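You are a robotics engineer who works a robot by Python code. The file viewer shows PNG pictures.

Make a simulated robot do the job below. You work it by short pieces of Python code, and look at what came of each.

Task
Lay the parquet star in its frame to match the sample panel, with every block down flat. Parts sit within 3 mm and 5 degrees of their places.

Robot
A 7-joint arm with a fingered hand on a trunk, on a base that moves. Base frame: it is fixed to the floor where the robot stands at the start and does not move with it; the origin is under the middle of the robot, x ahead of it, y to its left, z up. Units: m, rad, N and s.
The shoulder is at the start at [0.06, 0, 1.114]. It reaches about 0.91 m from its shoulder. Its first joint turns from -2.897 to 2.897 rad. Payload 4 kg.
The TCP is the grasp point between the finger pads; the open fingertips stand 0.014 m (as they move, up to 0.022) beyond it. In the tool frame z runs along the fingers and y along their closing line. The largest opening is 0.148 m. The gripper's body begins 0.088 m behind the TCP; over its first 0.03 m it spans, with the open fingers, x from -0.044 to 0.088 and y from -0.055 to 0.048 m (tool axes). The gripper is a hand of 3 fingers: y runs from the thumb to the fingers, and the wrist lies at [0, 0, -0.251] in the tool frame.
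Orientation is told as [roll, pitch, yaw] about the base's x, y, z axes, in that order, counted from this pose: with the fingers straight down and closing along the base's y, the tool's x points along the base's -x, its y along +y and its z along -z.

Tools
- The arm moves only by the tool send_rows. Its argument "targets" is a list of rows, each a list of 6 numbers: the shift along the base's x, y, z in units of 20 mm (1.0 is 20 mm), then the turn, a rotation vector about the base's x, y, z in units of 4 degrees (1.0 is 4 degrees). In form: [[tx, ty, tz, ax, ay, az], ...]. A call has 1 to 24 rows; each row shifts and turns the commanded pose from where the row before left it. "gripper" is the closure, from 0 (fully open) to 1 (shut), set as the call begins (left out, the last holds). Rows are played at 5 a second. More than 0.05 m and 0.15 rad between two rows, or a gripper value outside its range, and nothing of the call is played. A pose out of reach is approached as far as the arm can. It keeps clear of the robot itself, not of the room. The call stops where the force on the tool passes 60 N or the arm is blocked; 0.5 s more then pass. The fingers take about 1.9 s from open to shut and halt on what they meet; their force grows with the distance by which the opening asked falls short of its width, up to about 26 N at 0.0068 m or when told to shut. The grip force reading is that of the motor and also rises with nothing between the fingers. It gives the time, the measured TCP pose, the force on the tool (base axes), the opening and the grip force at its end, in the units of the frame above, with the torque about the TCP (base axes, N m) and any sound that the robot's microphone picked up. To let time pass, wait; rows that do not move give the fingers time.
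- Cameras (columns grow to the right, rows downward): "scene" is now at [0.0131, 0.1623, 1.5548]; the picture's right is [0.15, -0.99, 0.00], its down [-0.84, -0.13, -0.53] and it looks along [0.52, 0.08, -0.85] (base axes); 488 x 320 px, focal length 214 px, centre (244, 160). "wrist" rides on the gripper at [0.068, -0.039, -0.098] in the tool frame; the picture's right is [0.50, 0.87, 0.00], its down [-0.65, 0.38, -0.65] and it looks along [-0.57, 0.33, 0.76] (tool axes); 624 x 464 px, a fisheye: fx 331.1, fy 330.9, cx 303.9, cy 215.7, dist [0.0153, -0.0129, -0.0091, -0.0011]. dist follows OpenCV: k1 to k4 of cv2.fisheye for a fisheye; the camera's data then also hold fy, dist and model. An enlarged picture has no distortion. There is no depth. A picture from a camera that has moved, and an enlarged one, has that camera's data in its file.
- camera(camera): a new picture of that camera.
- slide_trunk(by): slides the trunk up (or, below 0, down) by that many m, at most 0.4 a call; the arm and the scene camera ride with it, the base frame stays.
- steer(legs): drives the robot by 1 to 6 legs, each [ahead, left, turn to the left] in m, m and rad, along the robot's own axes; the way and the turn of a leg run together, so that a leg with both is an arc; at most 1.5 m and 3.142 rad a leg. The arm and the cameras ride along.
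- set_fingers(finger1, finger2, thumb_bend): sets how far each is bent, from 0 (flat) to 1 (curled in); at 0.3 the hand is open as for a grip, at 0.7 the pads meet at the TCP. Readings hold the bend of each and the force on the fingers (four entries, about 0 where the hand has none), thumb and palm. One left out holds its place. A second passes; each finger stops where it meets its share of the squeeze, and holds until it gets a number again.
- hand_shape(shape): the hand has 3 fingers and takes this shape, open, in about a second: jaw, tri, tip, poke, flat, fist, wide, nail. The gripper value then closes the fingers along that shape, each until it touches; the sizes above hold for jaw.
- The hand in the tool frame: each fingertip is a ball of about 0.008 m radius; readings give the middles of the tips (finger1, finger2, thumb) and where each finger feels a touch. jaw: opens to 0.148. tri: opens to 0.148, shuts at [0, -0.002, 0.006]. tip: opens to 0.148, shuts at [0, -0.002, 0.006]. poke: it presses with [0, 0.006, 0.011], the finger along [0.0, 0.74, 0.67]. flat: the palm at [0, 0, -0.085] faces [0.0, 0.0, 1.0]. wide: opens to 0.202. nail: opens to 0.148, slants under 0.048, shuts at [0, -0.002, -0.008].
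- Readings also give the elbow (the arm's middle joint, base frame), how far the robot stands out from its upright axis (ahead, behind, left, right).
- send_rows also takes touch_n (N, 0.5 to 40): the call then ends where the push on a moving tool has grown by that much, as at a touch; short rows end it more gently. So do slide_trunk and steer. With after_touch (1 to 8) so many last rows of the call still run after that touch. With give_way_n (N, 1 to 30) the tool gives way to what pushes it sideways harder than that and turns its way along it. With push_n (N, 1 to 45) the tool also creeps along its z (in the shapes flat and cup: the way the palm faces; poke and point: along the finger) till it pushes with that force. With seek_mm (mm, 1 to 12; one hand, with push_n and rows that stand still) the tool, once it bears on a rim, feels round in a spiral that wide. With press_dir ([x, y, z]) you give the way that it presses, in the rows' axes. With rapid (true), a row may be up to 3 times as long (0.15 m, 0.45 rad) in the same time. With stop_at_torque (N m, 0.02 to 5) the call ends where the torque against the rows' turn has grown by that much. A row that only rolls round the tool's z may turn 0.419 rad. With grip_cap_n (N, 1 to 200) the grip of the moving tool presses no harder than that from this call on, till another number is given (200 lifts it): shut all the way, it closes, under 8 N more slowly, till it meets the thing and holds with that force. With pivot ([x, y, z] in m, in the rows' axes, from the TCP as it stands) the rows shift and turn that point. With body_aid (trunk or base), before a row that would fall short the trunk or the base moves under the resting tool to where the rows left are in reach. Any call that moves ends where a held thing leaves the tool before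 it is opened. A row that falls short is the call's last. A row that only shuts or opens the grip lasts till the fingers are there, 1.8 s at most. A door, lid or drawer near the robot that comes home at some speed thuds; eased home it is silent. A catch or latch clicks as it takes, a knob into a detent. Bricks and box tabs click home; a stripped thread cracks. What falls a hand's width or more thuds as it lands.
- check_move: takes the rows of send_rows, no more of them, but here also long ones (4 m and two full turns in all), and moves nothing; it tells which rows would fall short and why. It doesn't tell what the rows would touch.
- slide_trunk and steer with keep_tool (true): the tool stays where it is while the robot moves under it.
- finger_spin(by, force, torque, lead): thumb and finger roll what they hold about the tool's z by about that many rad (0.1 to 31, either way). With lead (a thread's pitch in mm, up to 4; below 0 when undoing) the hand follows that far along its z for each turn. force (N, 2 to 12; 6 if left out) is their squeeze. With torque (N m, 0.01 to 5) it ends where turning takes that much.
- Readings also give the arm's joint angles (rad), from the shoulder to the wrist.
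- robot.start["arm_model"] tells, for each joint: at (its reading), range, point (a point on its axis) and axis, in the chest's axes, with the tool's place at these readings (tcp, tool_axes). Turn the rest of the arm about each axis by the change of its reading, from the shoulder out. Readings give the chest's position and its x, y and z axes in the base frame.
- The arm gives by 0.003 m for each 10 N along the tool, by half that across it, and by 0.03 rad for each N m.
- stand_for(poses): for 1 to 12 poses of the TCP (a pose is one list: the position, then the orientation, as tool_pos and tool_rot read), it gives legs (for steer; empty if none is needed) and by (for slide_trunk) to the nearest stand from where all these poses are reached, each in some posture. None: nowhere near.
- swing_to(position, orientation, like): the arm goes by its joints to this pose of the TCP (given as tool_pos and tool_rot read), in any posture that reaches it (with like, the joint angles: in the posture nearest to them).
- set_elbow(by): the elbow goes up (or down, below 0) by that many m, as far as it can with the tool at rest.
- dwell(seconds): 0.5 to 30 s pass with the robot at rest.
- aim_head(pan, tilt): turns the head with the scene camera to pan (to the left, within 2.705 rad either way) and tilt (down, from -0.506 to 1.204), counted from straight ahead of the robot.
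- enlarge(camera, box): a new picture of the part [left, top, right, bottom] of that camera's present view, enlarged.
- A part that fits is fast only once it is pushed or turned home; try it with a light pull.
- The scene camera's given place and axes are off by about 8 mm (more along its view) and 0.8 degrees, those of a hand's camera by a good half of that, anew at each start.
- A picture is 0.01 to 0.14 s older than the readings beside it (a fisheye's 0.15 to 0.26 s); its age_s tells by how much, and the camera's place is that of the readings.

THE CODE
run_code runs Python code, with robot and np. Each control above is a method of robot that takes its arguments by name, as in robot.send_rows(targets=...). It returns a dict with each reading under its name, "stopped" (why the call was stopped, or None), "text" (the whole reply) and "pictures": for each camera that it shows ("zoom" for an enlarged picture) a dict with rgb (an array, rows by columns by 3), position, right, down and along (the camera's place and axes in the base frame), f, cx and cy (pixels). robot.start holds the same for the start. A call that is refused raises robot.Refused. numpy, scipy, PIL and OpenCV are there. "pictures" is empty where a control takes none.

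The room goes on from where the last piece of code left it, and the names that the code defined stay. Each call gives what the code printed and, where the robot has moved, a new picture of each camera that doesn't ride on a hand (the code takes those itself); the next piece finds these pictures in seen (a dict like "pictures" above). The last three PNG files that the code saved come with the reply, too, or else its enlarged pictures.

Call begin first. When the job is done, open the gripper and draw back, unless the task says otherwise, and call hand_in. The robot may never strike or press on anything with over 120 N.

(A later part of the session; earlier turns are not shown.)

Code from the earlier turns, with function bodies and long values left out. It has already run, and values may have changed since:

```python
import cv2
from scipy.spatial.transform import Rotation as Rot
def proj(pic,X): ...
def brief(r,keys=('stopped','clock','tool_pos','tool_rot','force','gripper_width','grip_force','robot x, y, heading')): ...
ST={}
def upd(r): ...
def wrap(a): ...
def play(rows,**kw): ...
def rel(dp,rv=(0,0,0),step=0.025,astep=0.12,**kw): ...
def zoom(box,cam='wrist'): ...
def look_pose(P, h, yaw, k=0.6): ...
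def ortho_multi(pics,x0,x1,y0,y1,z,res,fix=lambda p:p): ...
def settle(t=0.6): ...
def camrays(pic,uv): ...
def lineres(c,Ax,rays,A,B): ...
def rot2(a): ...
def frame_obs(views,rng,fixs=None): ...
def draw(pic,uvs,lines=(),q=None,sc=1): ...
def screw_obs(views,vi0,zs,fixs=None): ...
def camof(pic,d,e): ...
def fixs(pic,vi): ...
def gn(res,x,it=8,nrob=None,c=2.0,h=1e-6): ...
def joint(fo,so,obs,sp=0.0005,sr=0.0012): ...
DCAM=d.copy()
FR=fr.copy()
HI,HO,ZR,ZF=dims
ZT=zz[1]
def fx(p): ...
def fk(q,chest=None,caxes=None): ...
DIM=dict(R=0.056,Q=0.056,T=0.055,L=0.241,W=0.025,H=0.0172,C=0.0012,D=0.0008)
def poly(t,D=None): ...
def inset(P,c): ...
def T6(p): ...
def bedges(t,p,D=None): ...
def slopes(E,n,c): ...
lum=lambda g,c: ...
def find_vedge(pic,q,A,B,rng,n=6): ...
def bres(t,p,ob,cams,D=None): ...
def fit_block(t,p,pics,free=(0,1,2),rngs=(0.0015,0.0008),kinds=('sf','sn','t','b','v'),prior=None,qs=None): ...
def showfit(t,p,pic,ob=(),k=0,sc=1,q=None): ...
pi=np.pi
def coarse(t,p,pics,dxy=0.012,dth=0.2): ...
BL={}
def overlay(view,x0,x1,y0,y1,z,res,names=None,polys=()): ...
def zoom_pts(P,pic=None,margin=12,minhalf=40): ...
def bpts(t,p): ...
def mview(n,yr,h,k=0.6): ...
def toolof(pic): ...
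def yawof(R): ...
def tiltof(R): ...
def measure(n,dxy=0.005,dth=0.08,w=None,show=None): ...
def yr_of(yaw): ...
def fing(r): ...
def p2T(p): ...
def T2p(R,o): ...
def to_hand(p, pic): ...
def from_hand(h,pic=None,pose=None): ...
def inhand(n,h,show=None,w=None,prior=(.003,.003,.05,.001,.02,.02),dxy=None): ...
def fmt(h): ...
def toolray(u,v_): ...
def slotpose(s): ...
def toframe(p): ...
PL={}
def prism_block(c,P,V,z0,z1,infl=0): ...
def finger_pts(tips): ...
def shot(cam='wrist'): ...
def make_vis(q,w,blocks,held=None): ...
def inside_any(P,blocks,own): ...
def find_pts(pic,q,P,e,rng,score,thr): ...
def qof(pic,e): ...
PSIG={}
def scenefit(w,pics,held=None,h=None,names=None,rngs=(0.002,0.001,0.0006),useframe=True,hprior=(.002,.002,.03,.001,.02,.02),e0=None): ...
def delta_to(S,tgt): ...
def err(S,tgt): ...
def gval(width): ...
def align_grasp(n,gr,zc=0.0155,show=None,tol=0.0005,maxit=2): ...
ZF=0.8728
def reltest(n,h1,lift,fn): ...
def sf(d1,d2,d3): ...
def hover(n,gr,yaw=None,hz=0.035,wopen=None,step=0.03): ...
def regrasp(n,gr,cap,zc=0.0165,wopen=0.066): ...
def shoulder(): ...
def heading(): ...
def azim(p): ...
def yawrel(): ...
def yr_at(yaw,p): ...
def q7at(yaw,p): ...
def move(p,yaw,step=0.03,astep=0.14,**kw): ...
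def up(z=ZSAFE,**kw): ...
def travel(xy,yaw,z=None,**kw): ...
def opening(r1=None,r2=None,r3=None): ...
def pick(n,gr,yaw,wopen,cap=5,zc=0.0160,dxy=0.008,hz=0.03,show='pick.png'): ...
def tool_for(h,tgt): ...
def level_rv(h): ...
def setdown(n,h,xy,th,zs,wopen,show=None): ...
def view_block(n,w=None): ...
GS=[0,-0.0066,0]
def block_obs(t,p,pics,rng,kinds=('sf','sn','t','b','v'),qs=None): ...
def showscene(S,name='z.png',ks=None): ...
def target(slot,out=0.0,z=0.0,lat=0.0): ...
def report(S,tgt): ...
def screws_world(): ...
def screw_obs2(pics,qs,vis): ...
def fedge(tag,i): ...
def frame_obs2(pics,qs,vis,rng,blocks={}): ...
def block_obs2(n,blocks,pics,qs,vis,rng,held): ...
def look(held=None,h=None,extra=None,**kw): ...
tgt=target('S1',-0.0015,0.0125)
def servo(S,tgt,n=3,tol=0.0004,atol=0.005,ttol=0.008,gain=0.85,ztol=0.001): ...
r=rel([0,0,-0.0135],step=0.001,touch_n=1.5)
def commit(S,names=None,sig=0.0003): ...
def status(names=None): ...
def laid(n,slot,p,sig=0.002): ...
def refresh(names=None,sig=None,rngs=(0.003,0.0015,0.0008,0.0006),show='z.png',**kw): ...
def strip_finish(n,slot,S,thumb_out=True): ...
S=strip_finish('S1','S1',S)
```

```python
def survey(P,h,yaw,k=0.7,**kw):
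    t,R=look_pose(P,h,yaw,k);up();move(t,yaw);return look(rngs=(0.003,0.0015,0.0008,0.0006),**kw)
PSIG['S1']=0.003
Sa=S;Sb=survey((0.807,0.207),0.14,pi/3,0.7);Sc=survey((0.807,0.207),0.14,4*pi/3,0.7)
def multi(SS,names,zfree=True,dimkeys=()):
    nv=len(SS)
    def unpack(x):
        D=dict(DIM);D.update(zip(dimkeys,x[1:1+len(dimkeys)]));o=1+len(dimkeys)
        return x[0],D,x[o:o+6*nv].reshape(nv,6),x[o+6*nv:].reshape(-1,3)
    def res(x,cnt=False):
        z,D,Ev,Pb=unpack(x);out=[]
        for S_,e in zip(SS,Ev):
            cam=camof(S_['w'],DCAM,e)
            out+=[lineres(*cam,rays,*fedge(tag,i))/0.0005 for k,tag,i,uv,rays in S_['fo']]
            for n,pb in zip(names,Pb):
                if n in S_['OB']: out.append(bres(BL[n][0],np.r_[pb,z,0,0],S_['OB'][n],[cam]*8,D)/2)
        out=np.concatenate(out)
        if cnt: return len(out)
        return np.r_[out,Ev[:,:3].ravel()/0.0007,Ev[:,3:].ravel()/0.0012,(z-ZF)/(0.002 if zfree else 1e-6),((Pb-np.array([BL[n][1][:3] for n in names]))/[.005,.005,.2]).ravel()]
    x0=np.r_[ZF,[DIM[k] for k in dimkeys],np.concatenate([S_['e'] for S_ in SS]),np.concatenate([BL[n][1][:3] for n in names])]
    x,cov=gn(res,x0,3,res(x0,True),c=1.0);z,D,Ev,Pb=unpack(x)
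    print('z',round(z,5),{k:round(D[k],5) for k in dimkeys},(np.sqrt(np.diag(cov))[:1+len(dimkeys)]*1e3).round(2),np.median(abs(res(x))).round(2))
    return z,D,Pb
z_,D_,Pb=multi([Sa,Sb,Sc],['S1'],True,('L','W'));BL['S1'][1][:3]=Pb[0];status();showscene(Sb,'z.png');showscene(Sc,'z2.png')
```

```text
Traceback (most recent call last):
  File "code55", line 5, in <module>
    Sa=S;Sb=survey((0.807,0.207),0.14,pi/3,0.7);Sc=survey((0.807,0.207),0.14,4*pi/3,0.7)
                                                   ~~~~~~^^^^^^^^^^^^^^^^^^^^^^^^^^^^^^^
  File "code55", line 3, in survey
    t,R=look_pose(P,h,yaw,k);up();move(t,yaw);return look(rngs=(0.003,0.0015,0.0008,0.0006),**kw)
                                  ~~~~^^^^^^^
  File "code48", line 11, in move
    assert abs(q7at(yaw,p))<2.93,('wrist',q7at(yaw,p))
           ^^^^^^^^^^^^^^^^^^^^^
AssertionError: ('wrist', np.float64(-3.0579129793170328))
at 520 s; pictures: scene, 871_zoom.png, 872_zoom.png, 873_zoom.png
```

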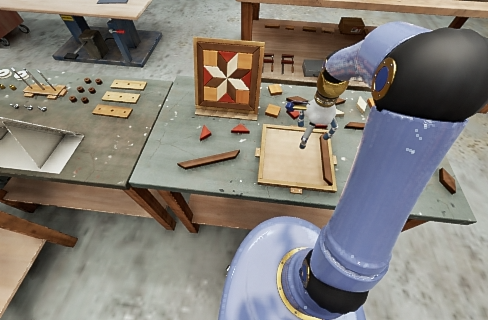

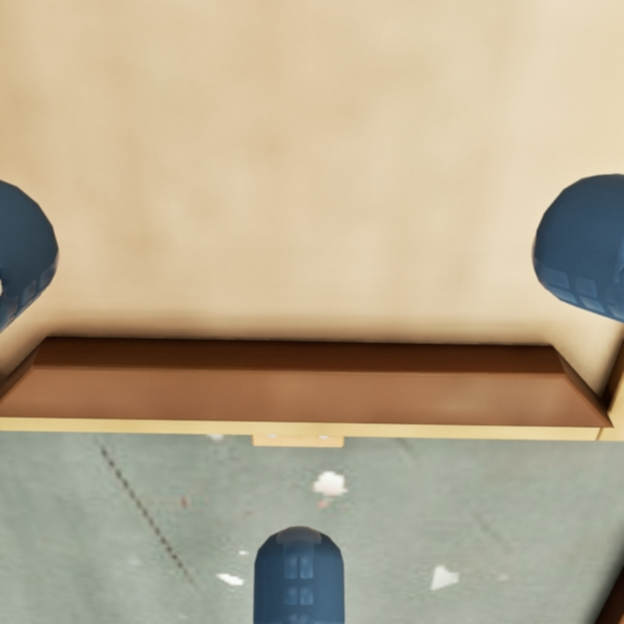

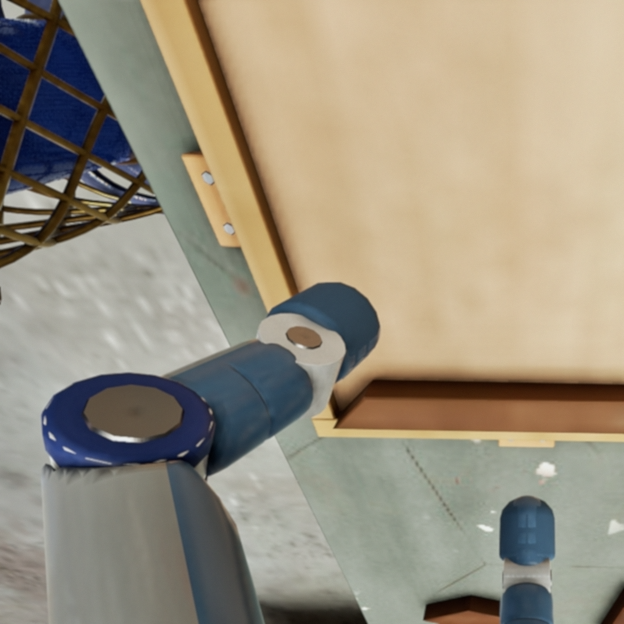

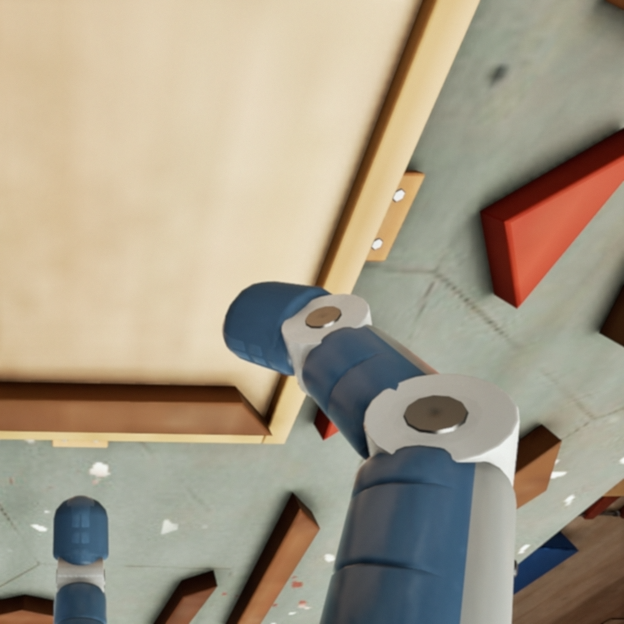

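```python
Sd=survey((0.86,0.207),0.08,-0.3,0.6)
Sc=survey((0.807,0.207),0.14,4*pi/3-0.3,0.6)
def multi(SS,names,zfree=True,dimkeys=()):
    nv=len(SS)
    def unpack(x):
        D=dict(DIM);D.update(zip(dimkeys,x[1:1+len(dimkeys)]));o=1+len(dimkeys)
        return x[0],D,x[o:o+6*nv].reshape(nv,6),x[o+6*nv:].reshape(-1,3)
    def res(x,cnt=False):
        z,D,Ev,Pb=unpack(x);out=[]
        for S_,e in zip(SS,Ev):
            cam=camof(S_['w'],DCAM,e)
            out+=[lineres(*cam,rays,*fedge(tag,i))/0.0005 for k,tag,i,uv,rays in S_['fo']]
            for n,pb in zip(names,Pb):
                if n in S_['OB']: out.append(bres(BL[n][0],np.r_[pb,z,0,0],S_['OB'][n],[cam]*8,D)/2)
        out=np.concatenate(out)
        if cnt: return len(out)
        return np.r_[out,Ev[:,:3].ravel()/0.0007,Ev[:,3:].ravel()/0.0012,(z-ZF)/(0.002 if zfree else 1e-6),((Pb-np.array([BL[n][1][:3] for n in names]))/[.005,.005,.2]).ravel()]
    x0=np.r_[ZF,[DIM[k] for k in dimkeys],np.concatenate([S_['e'] for S_ in SS]),np.concatenate([BL[n][1][:3] for n in names])]
    x,cov=gn(res,x0,3,res(x0,True),c=1.0);z,D,Ev,Pb=unpack(x)
    print('z',round(z,5),{k:round(D[k],5) for k in dimkeys},(np.sqrt(np.diag(cov))[:1+len(dimkeys)]*1e3).round(2),np.median(abs(res(x))).round(2))
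    return z,D,Pb
for S_ in (Sa,Sb,Sc,Sd): print(toframe(S_['blocks']['S1'][1]).round(5),(S_['e']*1e3).round(1))
z_,D_,Pb=multi([Sa,Sb,Sc,Sd],['S1'],True,('L','W'));BL['S1'][1][:3]=Pb[0];status();showscene(Sd,'z.png');showscene(Sc,'z2.png')
```

```text
[-0.00156  0.10878  3.14152] [-1.   1.3 -0.3  0.6  0.1 -0.6]
[-0.00061  0.10938  3.14236] [-0.7 -0.8  0.3 -0.9  1.1 -0.9]
[-0.00094  0.10879  3.14234] [-0.1  1.   0.1  0.2  0.4  0.8]
[0.00003 0.10915 3.1431 ] [ 0.2  0.5  0.8 -0.5 -0.  -0.2]
z 0.87331 {'L': np.float64(0.2414), 'W': np.float64(0.0252)} [0.09 0.31 0.06] 0.16
S1@S1 out 0.46 lat 0.57 mm  turn 0.7 mrad
at 531 s; pictures: scene, z.png, z2.png
```

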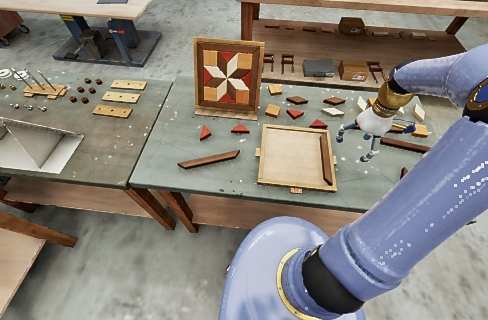

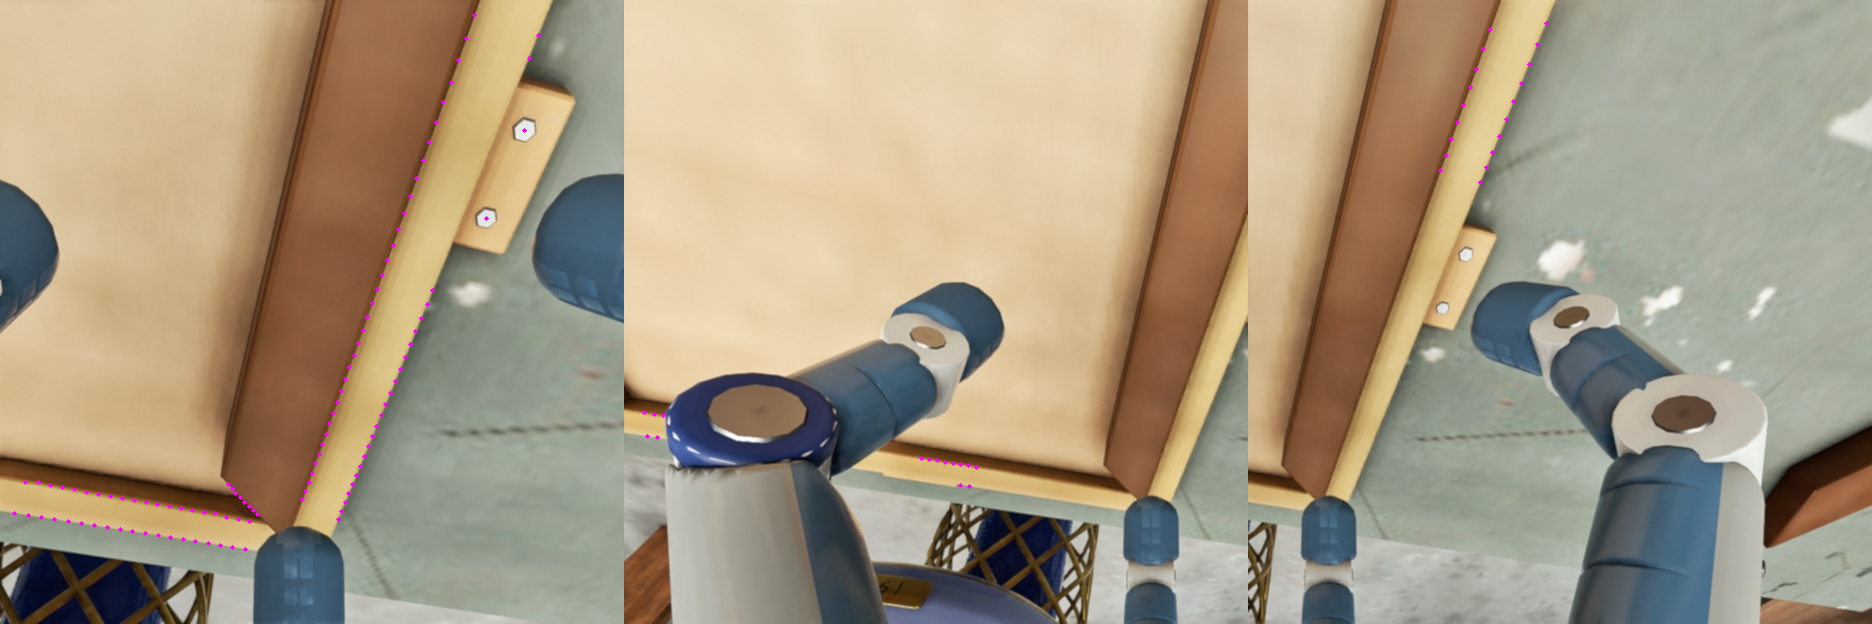

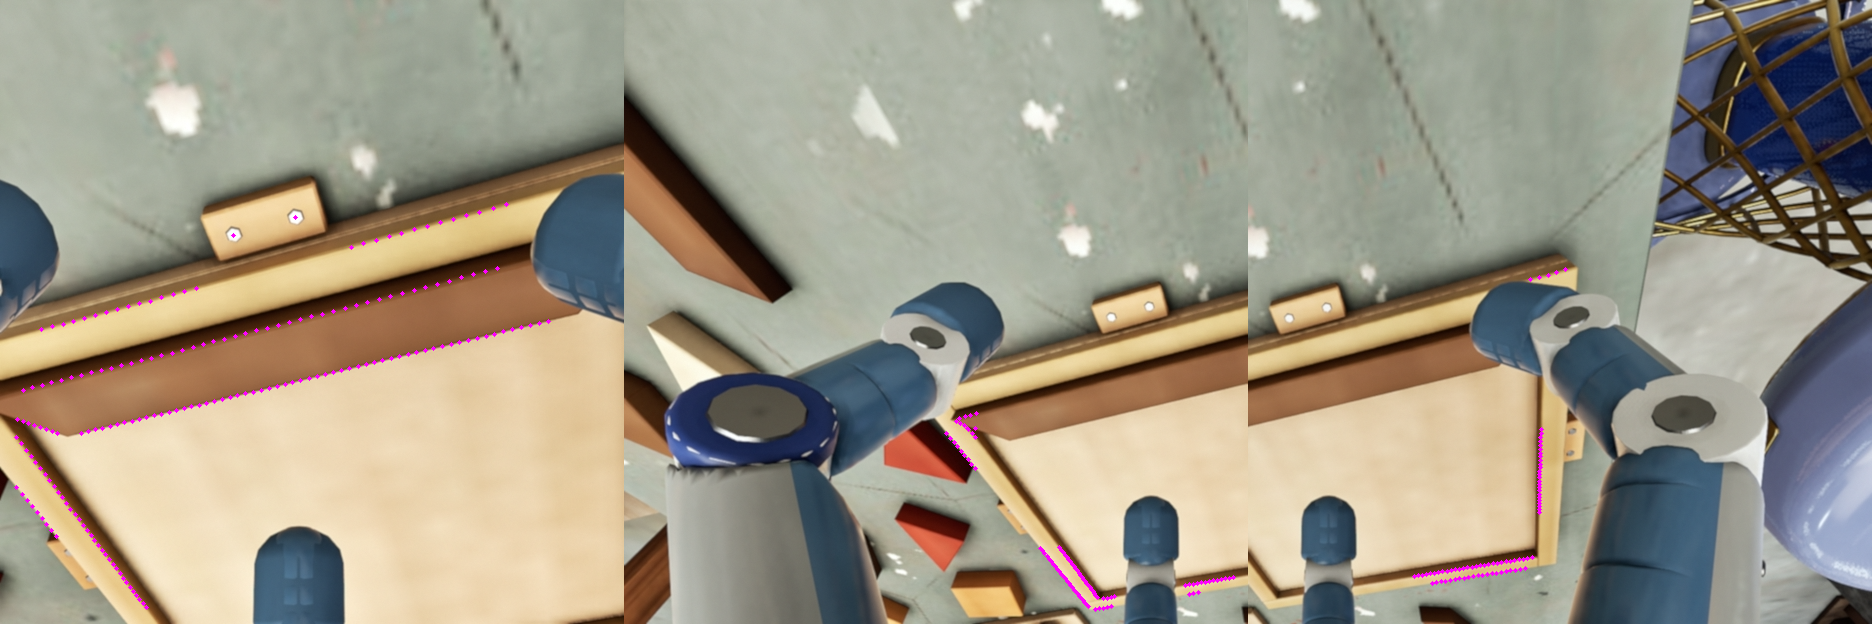

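```python
ZF=0.8733;DIM.update(W=0.0252,L=0.24135,R=0.05495,T=0.05485,Q=0.05525);BL['S1'][1][3]=ZF;PSIG['S1']=0.0002
def bring(n,h,tgt,dz=0.004,**kw):
    txy,yaw=tool_for(h,tgt);travel(txy,yaw,tgt[3]-h[3]+dz,**kw);S=look(n,h);report(S,tgt);return S
up(1.0);move([0.86,0.0,1.0],pi+0.5)
h=pick('S4',GS,BL['S4'][1][2],0.062,cap=7,zc=0.0165,dxy=0.006)
tgt=target('S3',-0.0015,0.0125);S=bring('S4',h,tgt);S=servo(S,tgt);showscene(S,ks=(0,1,2,3));print(ST['joint angles'])
```

```text
S4 seen [ 0.8612 -0.2283 -1.203   0.862 ] (210, 0.33, 0.93)
 pre [x 0.55 y -6.31 z -22.72 mm | th -2.4 rx 1.3 ry -5.5 mrad] (215, 0.27, 0.94)
 held [x 0.87 y -6.45 z -21.97 mm | th -0.3 rx 37.4 ry -2.7 mrad] (189, 0.22, 0.99) [4.1, 2.8, 0.0, 0.1, 7.0, 0.1] 0.0321
dx -0.22 dy 1.15 dz 4.71 | th -2.7 rx 48.9 ry 17.5 [x 1.68 y -6.35 z -22.11 mm | th -1.4 rx 48.5 ry 18.6 mrad] (140, 0.25) (138, 0.12) sd [0.18 0.16 0.19]
dx -0.25 dy 0.25 dz 0.06 | th 0.1 rx -7.0 ry 8.6 [x 1.64 y -6.38 z -22.21 mm | th 0.3 rx 44.5 ry 23.2 mrad] (123, 0.24) (137, 0.25) sd [0.18 0.17 0.19]
dx -0.17 dy 0.29 dz -0.37 | th -0.5 rx -5.3 ry 0.1 [x 1.65 y -6.38 z -22.24 mm | th -0.1 rx 45.3 ry 23.1 mrad] (121, 0.25) (134, 0.21) sd [0.19 0.17 0.2 ]
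[-0.4, 0.579, -0.253, 1.871, 0.288, 0.742, 1.555]
at 560 s; pictures: scene, pick.png, z.png
```

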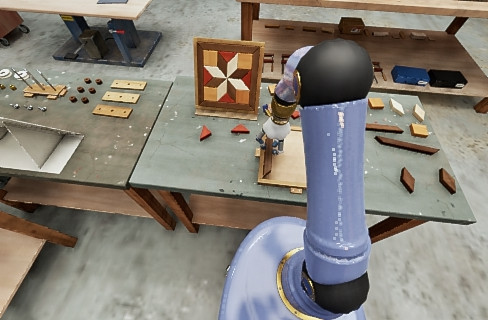

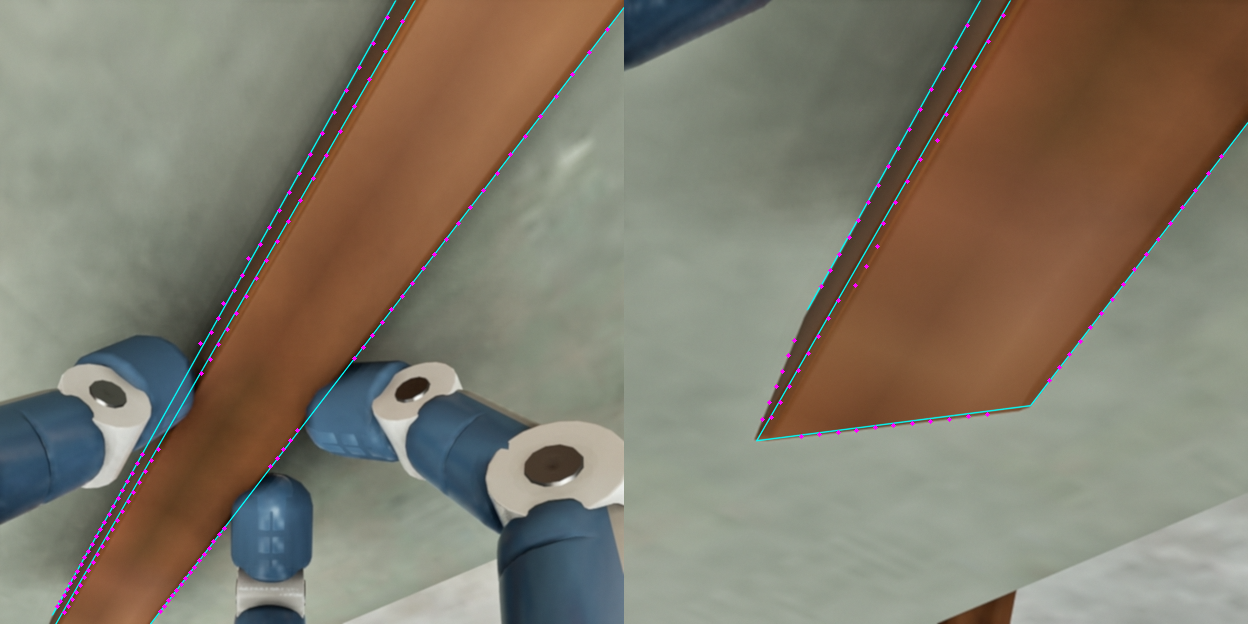

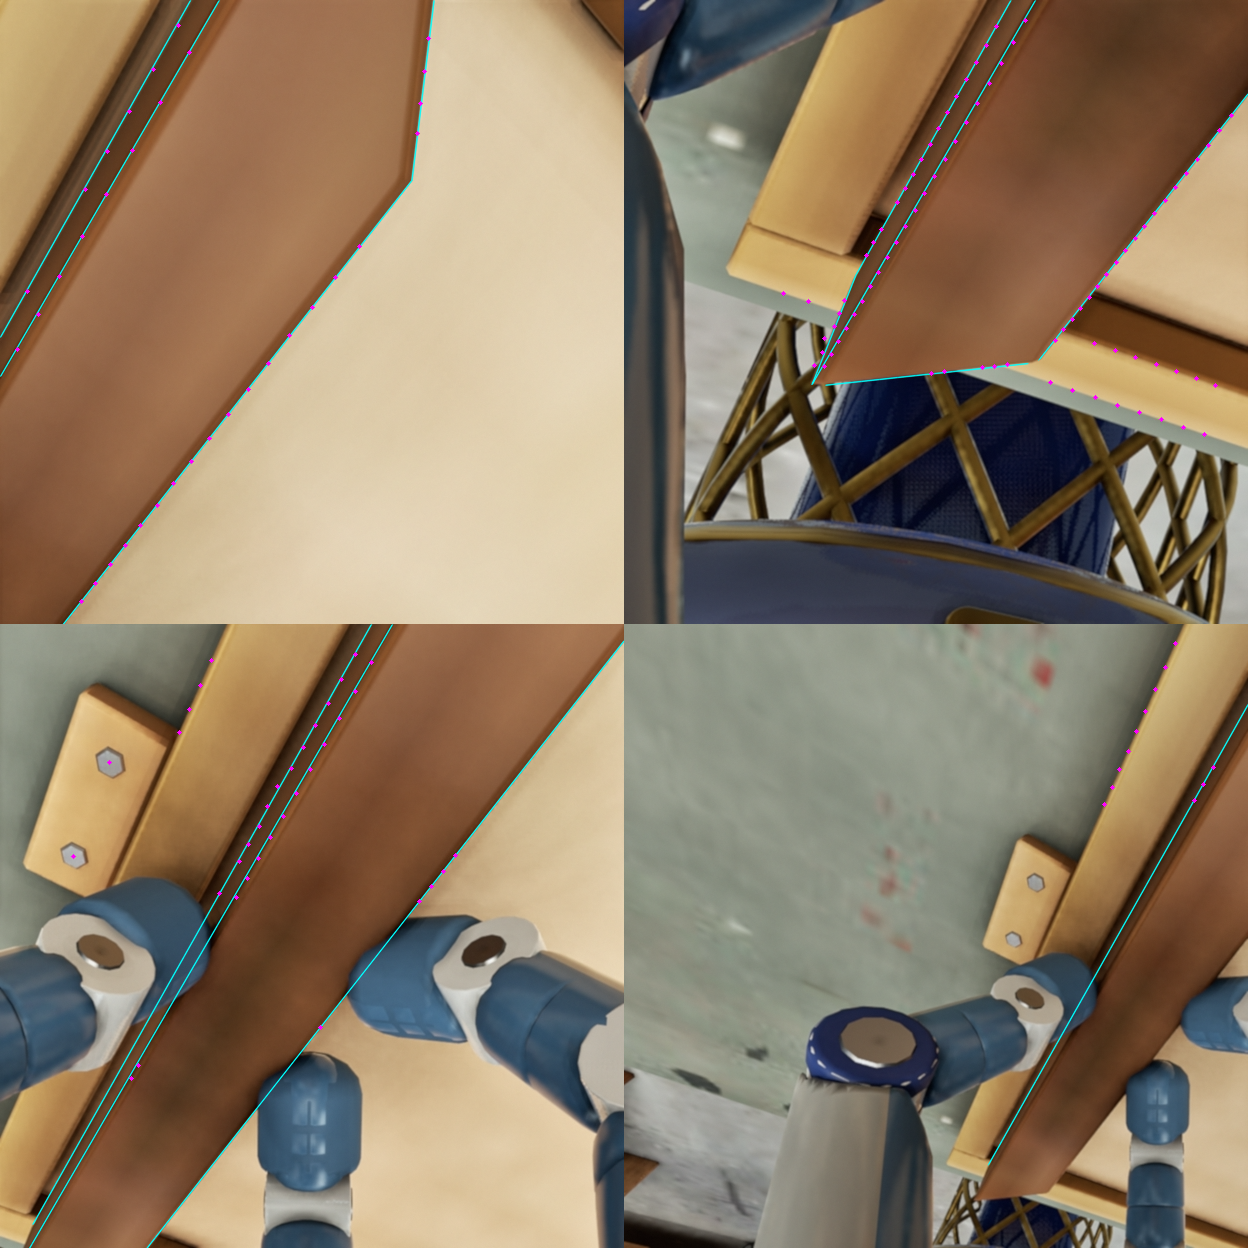

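```python
r=rel([0,0,-0.0135],step=0.001,touch_n=1.5);print(r['finger forces'],r['force'])
S=look('S4',S['h']);report(S,target('S3'));showscene(S,'z2.png',ks=(0,1,2,3))
if S['p'][3]-ZF<0.004 and np.abs(S['p'][4:]).max()<0.025: S=strip_finish('S4','S3',S)
```

```text
STOP stopped in row 14: the force on the tool changed by as much as was asked; the commanded pose now lies on the row's line, as far along as the tool got
[4.4, 2.7, 0.0, 0.0, 8.6, 0.1] [0.4, -0.5, 1.1]
dx -0.11 dy 2.09 dz 0.36 | th -1.7 rx 24.8 ry -0.8 [x 1.58 y -5.68 z -22.54 mm | th -0.8 rx 77.2 ry 23.4 mrad] (91, 0.16) (102, 0.51) sd [0.25 0.17 0.25]
STOP stopped in row 14: the force on the tool changed by as much as was asked; the commanded pose now lies on the row's line, as far along as the tool got
 push [0.8, 0.9, 0.0, 0.0, 0.0, 0.0] [0.0, 1.2, 0.2]
S1@S1 out 0.49 lat 0.57 mm  turn 0.3 mrad
S4@S3 out 0.54 lat -0.21 mm  turn 0.3 mrad
at 572 s; pictures: scene, z2.png, z.png
```

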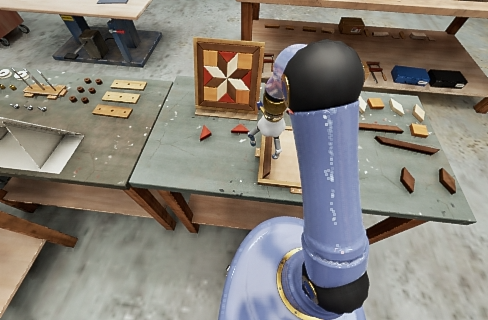

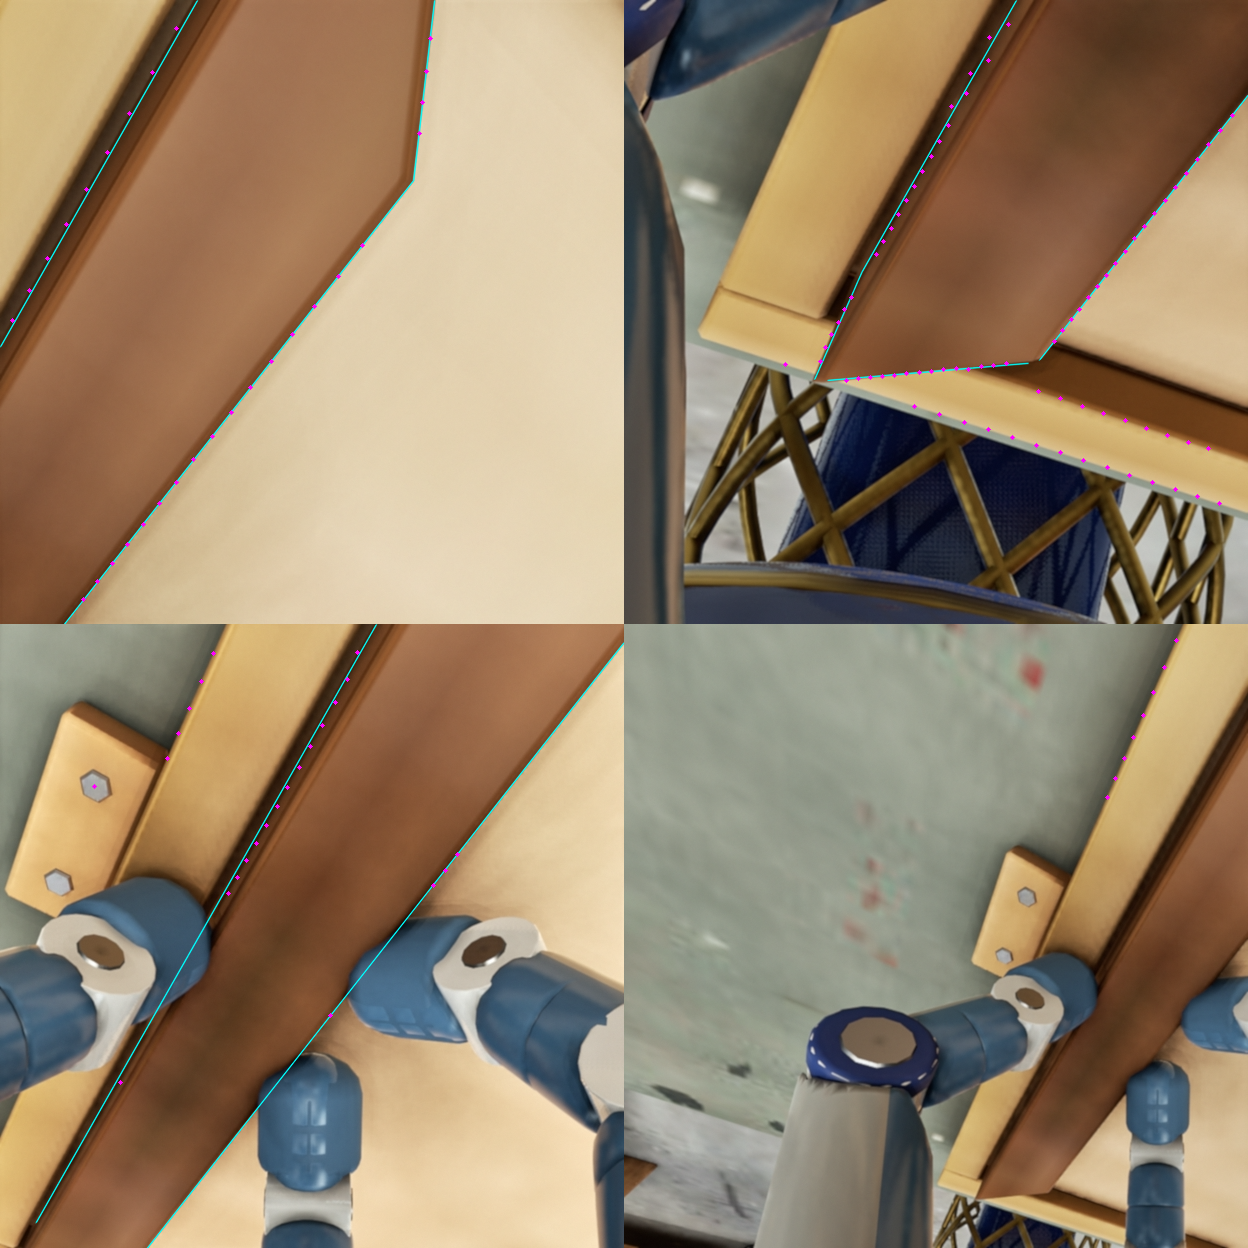

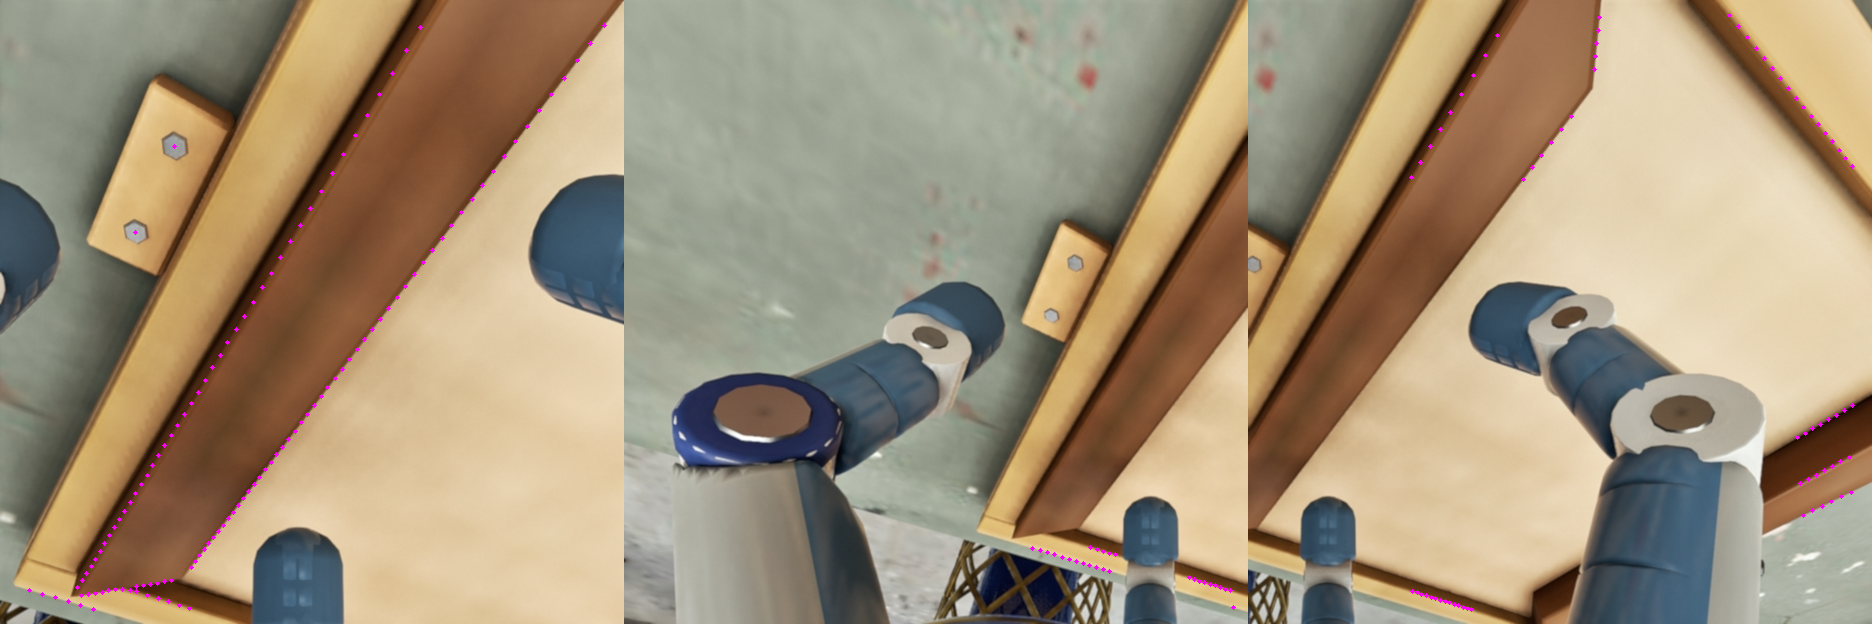

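```python
def shift_world(dx,dy,dth,dz,c):
    global FR,ZT,ZF,ZR
    f=lambda p:np.r_[c+rot2(dth)@(p[:2]-c)+[dx,dy],p[2]+dth]
    FR=f(FR);ZT+=dz;ZF+=dz;ZR+=dz
    for n in BL: BL[n][1][:3]=f(BL[n][1]);BL[n][1][3]+=dz
def coarse_frame(view,dxy=0.03,dth=0.04):
    res=0.001;half=0.2+dxy;o=ortho_multi(view,FR[0]-half,FR[0]+half,FR[1]-half,FR[1]+half,ZR,res,fx).astype(np.float32)
    y=cv2.GaussianBlur(o[...,1]-o[...,2]+0.3*(o[...,0]-o[...,2]),(0,0),1.0);y[o.sum(-1)==0]=y.mean();N=int(dxy/res);best=(-1e9,)
    L=cv2.GaussianBlur(o[...,1],(0,0),1.0)
    for th in np.arange(-dth,dth+1e-6,0.004):
        Sx=np.zeros((2*N+1,2*N+1))
        for k in range(4):
            for t in np.r_[np.linspace(-.12,-.03,10),np.linspace(.03,.12,10)]:
                for off,sg in((HO-0.002,1),(HO+0.002,-1)):
                    X=rot2(FR[2]+th+k*pi/2)@[off,t];ii=int(round((half-X[0])/res));jj=int(round((half-X[1])/res));Sx+=sg*(y+0.3*L)[ii-N:ii+N+1,jj-N:jj+N+1] if False else sg*(y[ii-N:ii+N+1,jj-N:jj+N+1]+0.3*L[ii-N:ii+N+1,jj-N:jj+N+1])
        a,b=np.unravel_index(Sx.argmax(),Sx.shape)
        if Sx[a,b]>best[0]: best=(Sx[a,b],-(a-N)*res,-(b-N)*res,th)
    return best[1:]
def reloc(yaws,h=0.19,docoarse=True):
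    es=[]
    for j,yaw in enumerate(yaws):
        t,R=look_pose(FR[:2],h,yaw,0.62);up();move(t,yaw)
        S=look(rngs=(0.001,)) 
        if j==0 and docoarse:
            dx,dy,dth=coarse_frame([S['w']]+S['pics'][::-1]);print('coarse',dx,dy,round(dth,4));shift_world(dx,dy,dth,0,FR[:2].copy())
        for it in range(2):
            S=scenefit(S['w'],S['pics'],rngs=(0.003,0.0015,0.0008));e=S['e']
            c=S['w']['position'];Rr=Rot.from_rotvec(e[3:]).as_matrix();P=np.r_[FR[:2],ZR];Pn=c+Rr.T@(P-c-e[:3]);d=np.r_[Pn-P,-e[5]]
            wgt=1/(j+1)
            if j==0 or it==0: shift_world(d[0]*wgt,d[1]*wgt,d[3]*wgt,d[2]*wgt,FR[:2].copy())
            print(' reloc',(d*1e3).round(2),S['q'])
            if j>0: break
    print(FR.round(5),round(ZF,5));return S
up(1.0);move([0.88,0.10,1.02],pi/2)
r=upd(robot.steer(legs=[[0.012,-0.23,0]]));brief(r);upd(robot.aim_head(pan=0.25,tilt=1.0))
S=reloc([pi-0.3,pi/2-0.3]);showscene(S);status()
```

```text
{'stopped': None, 'clock': 578.7, 'tool_pos': [0.8705, 0.3268, 1.018], 'tool_rot': [0.004, 0.0, 1.577], 'force': [-0.4, 0.4, 0.3], 'gripper_width': 0.088, 'grip_force': 0.1, 'robot x, y, heading': [1.2862, 0.3221, 3.141]}
coarse 0.0 -0.001 -0.0
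 reloc [-0.57  0.02  0.4  -0.38] (540, 0.16)
 reloc [ 0.    0.    0.03 -0.04] (540, 0.15)
 reloc [ 0.55  1.21 -0.79  0.33] (591, 0.16)
[ 0.80511  0.09764 -0.01971] 0.87333
S1@S1 out 0.49 lat 0.57 mm  turn 0.3 mrad
S4@S3 out 0.54 lat -0.21 mm  turn 0.3 mrad
at 586 s; pictures: scene, z.png
```

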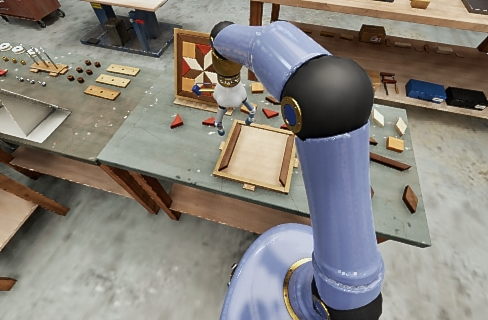

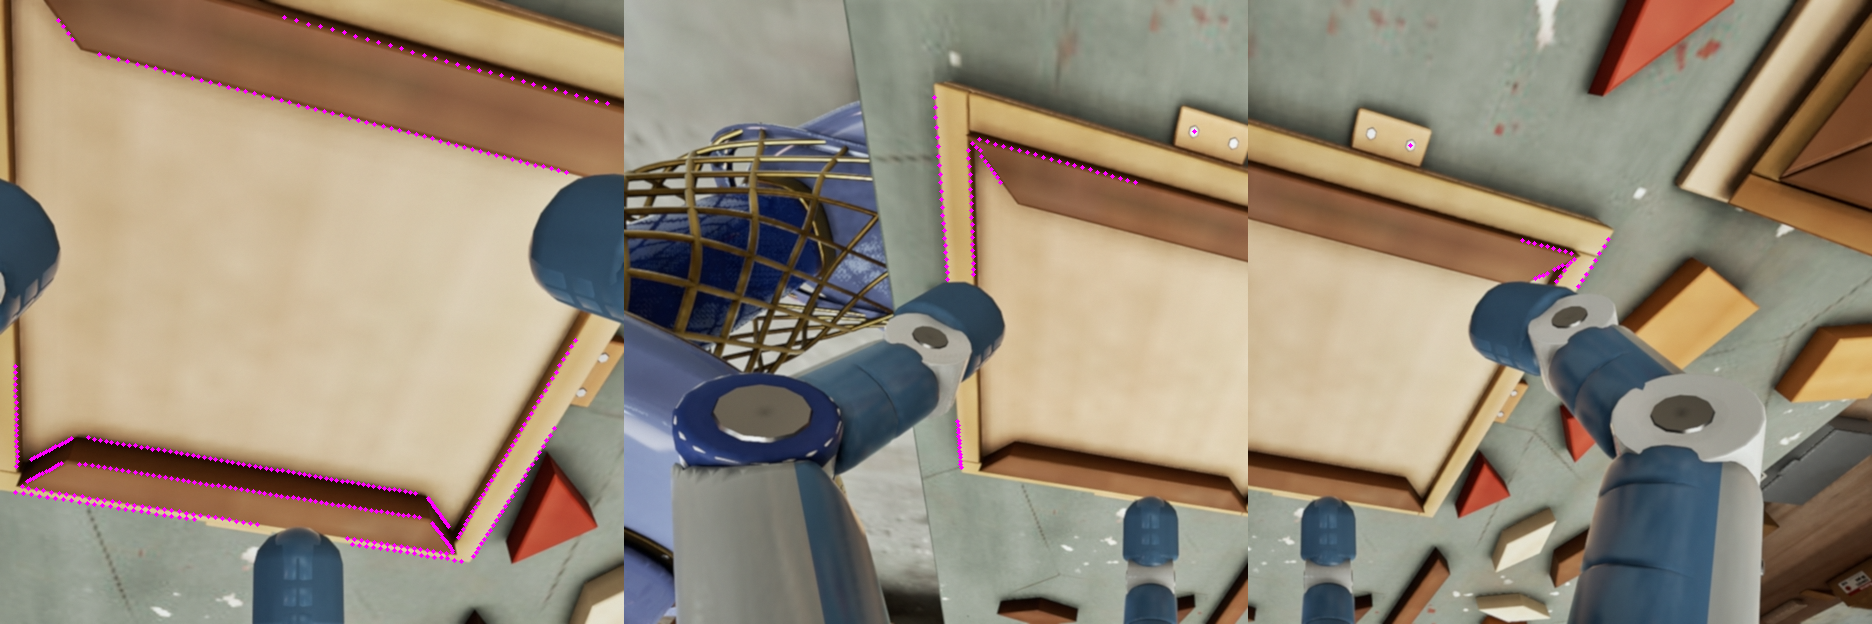

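```python
p=BL['S2'][1];print(q7at(p[2],p[:2]))
up(1.0);move([0.80,0.40,1.0],0.0)
if abs(q7at(p[2],p[:2]))<2.93:
    r=move([p[0],p[1],0.99],p[2]+0.2);print(r['joint angles'],r['stopped'])
```

```text
2.907218383638852
[-0.012, 0.857, -0.754, 1.265, 0.581, 1.237, 2.372] None
at 592 s; pictures: scene
```

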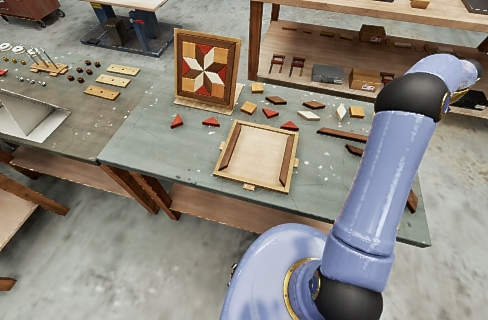

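```python
h=pick('S2',GS,BL['S2'][1][2],0.060,cap=7,zc=0.0165,dxy=0.006)
tgt=target('S0',-0.0005,0.024);S=bring('S2',h,tgt);S=servo(S,tgt,atol=0.004);showscene(S,ks=(0,1,2,3));print(ST['joint angles'])
```

```text
S2 seen [ 0.7113  0.5453 -1.7604  0.8633] (211, 0.19, 0.99)
 pre [x -0.85 y -6.04 z -20.85 mm | th -2.4 rx 1.2 ry -2.8 mrad] (212, 0.15, 0.98)
 pre [x 0.47 y -6.39 z -22.80 mm | th -2.7 rx -0.1 ry -3.9 mrad] (213, 0.13, 0.99)
 held [x 0.96 y -9.04 z -22.74 mm | th 4.1 rx 15.1 ry 8.9 mrad] (193, 0.21, 1.0) [5.3, 3.9, 0.0, 0.0, 9.3, 0.0] 0.0304
dx -2.42 dy 2.35 dz 3.21 | th -2.5 rx -31.1 ry 10.1 [x 1.75 y -9.12 z -23.24 mm | th 4.8 rx 12.0 ry 26.4 mrad] (220, 0.18) (140, 0.29) sd [0.18 0.19 0.22]
dx 0.12 dy -1.03 dz 0.05 | th 0.2 rx 1.2 ry -2.3 [x 1.80 y -9.23 z -23.09 mm | th 6.5 rx 5.0 ry 29.1 mrad] (203, 0.21) (143, 0.3) sd [0.18 0.21 0.23]
dx -0.19 dy -0.16 dz -0.03 | th 0.8 rx -0.2 ry -3.5 [x 1.82 y -9.25 z -23.08 mm | th 7.0 rx 2.6 ry 29.7 mrad] (204, 0.16) (144, 0.3) sd [0.18 0.2  0.23]
[-0.658, 0.436, -0.021, 2.047, -0.016, 0.681, 0.674]
at 615 s; pictures: scene, pick.png, z.png
```

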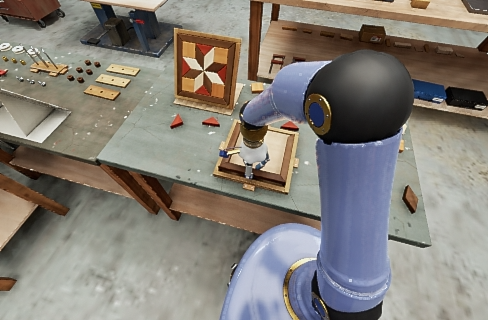

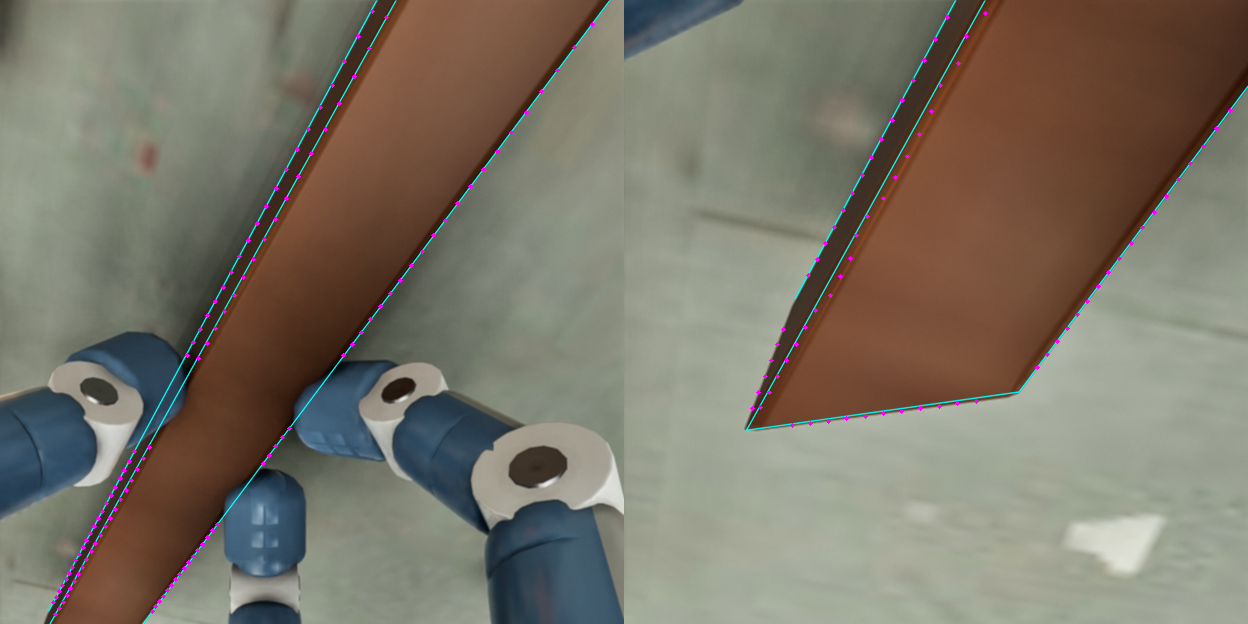

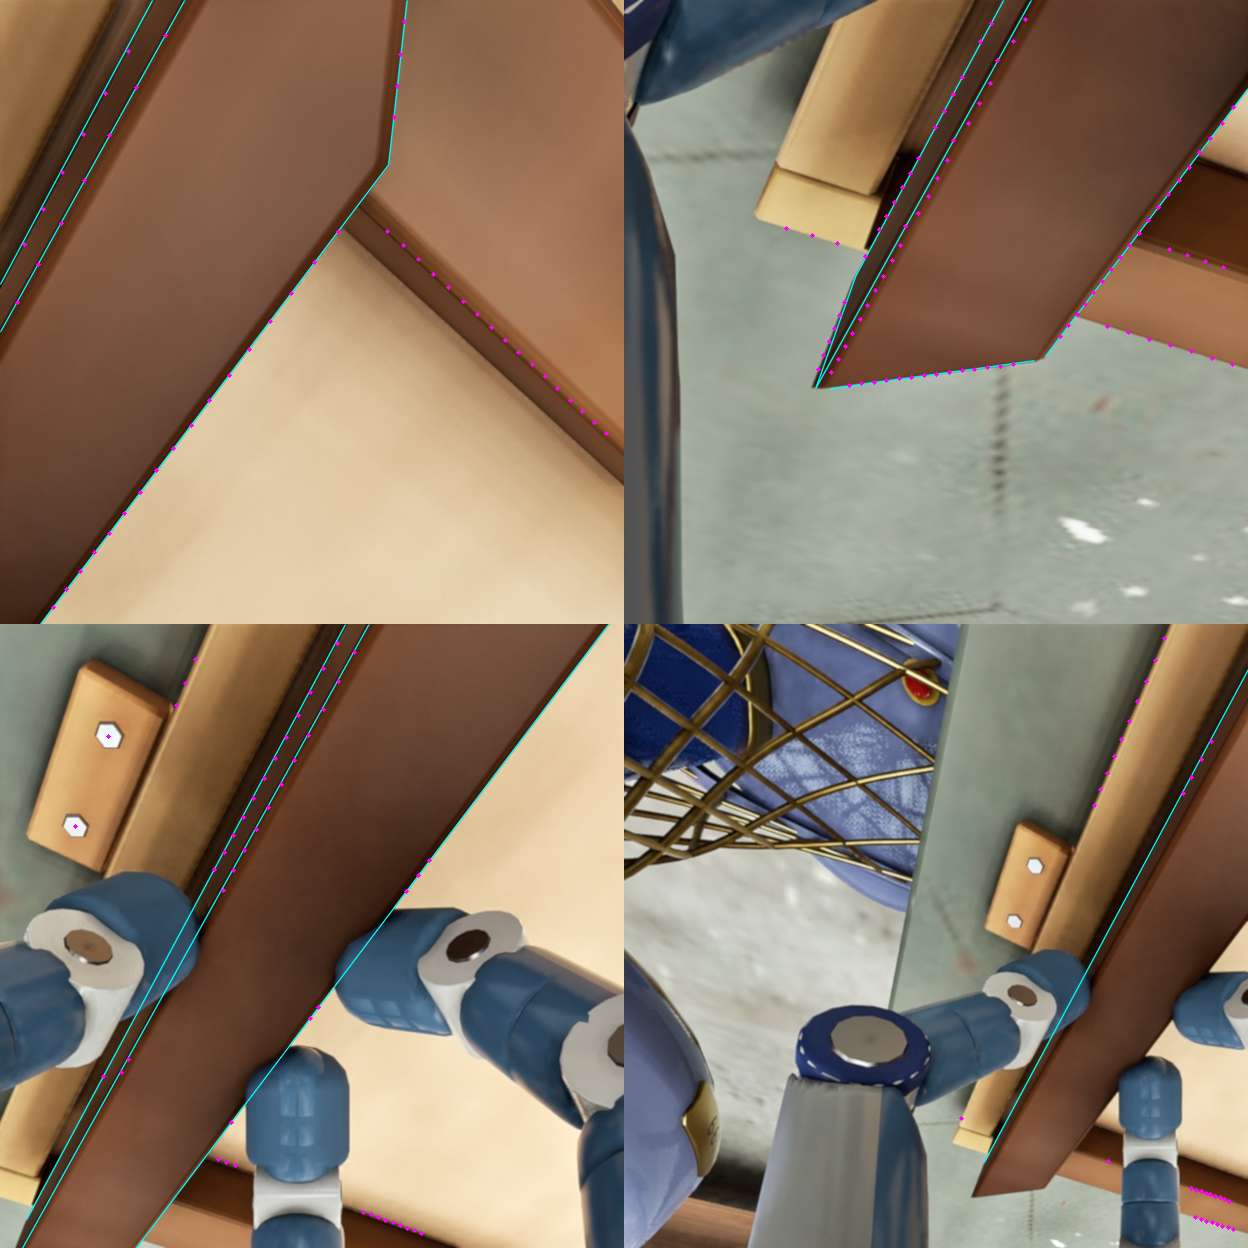

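```python
def lower(n,S,tgt,z,touch=1.5,step=0.001):
    dz=ZF+z-S['p'][3];r=rel([0,0,dz],step=step,touch_n=touch);S=look(n,S['h']);t=tgt.copy();t[3]=ZF;print(' stop' if r['stopped'] else ' free',r['finger forces'],r['force']);report(S,t);return S,r
S,r=lower('S2',S,tgt,0.012)
if not r['stopped']:
    tgt[3]=ZF+0.012;S=servo(S,tgt,n=1,tol=0.0006,atol=0.005,ttol=0.012)
    S,r=lower('S2',S,tgt,-0.001)
showscene(S,'z2.png',ks=(0,1,2,3))
if S['p'][3]-ZF<0.004 and np.abs(S['p'][4:]).max()<0.035: S=strip_finish('S2','S0',S)
```

```text
free [5.0, 3.5, 0.1, 0.1, 8.7, 0.0] [0.1, 1.1, -0.9]
dx 0.55 dy -0.44 dz 14.60 | th 7.3 rx -42.4 ry -39.9 [x 1.96 y -10.28 z -21.77 mm | th 14.9 rx -33.6 ry 72.0 mrad] (174, 0.18) (102, 0.47) sd [0.17 0.21 0.23]
dx 1.64 dy -2.07 dz -0.97 | th 11.0 rx -49.0 ry -62.7 [x -1.11 y -11.32 z -22.31 mm | th 26.8 rx -89.5 ry 114.1 mrad] (170, 0.11) (109, 0.22) sd [0.2  0.21 0.24]
STOP stopped in row 8: the force on the tool changed by as much as was asked; the commanded pose now lies on the row's line, as far along as the tool got
 stop [5.1, 3.9, 0.1, 0.0, 9.3, 0.0] [0.2, 0.6, 0.7]
dx 1.18 dy -4.79 dz 6.11 | th 13.9 rx -44.3 ry -66.1 [x -2.74 y -11.39 z -22.09 mm | th 30.1 rx -92.4 ry 109.3 mrad] (167, 0.17) (109, 0.19) sd [0.17 0.21 0.24]
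at 622 s; pictures: scene, z2.png
```

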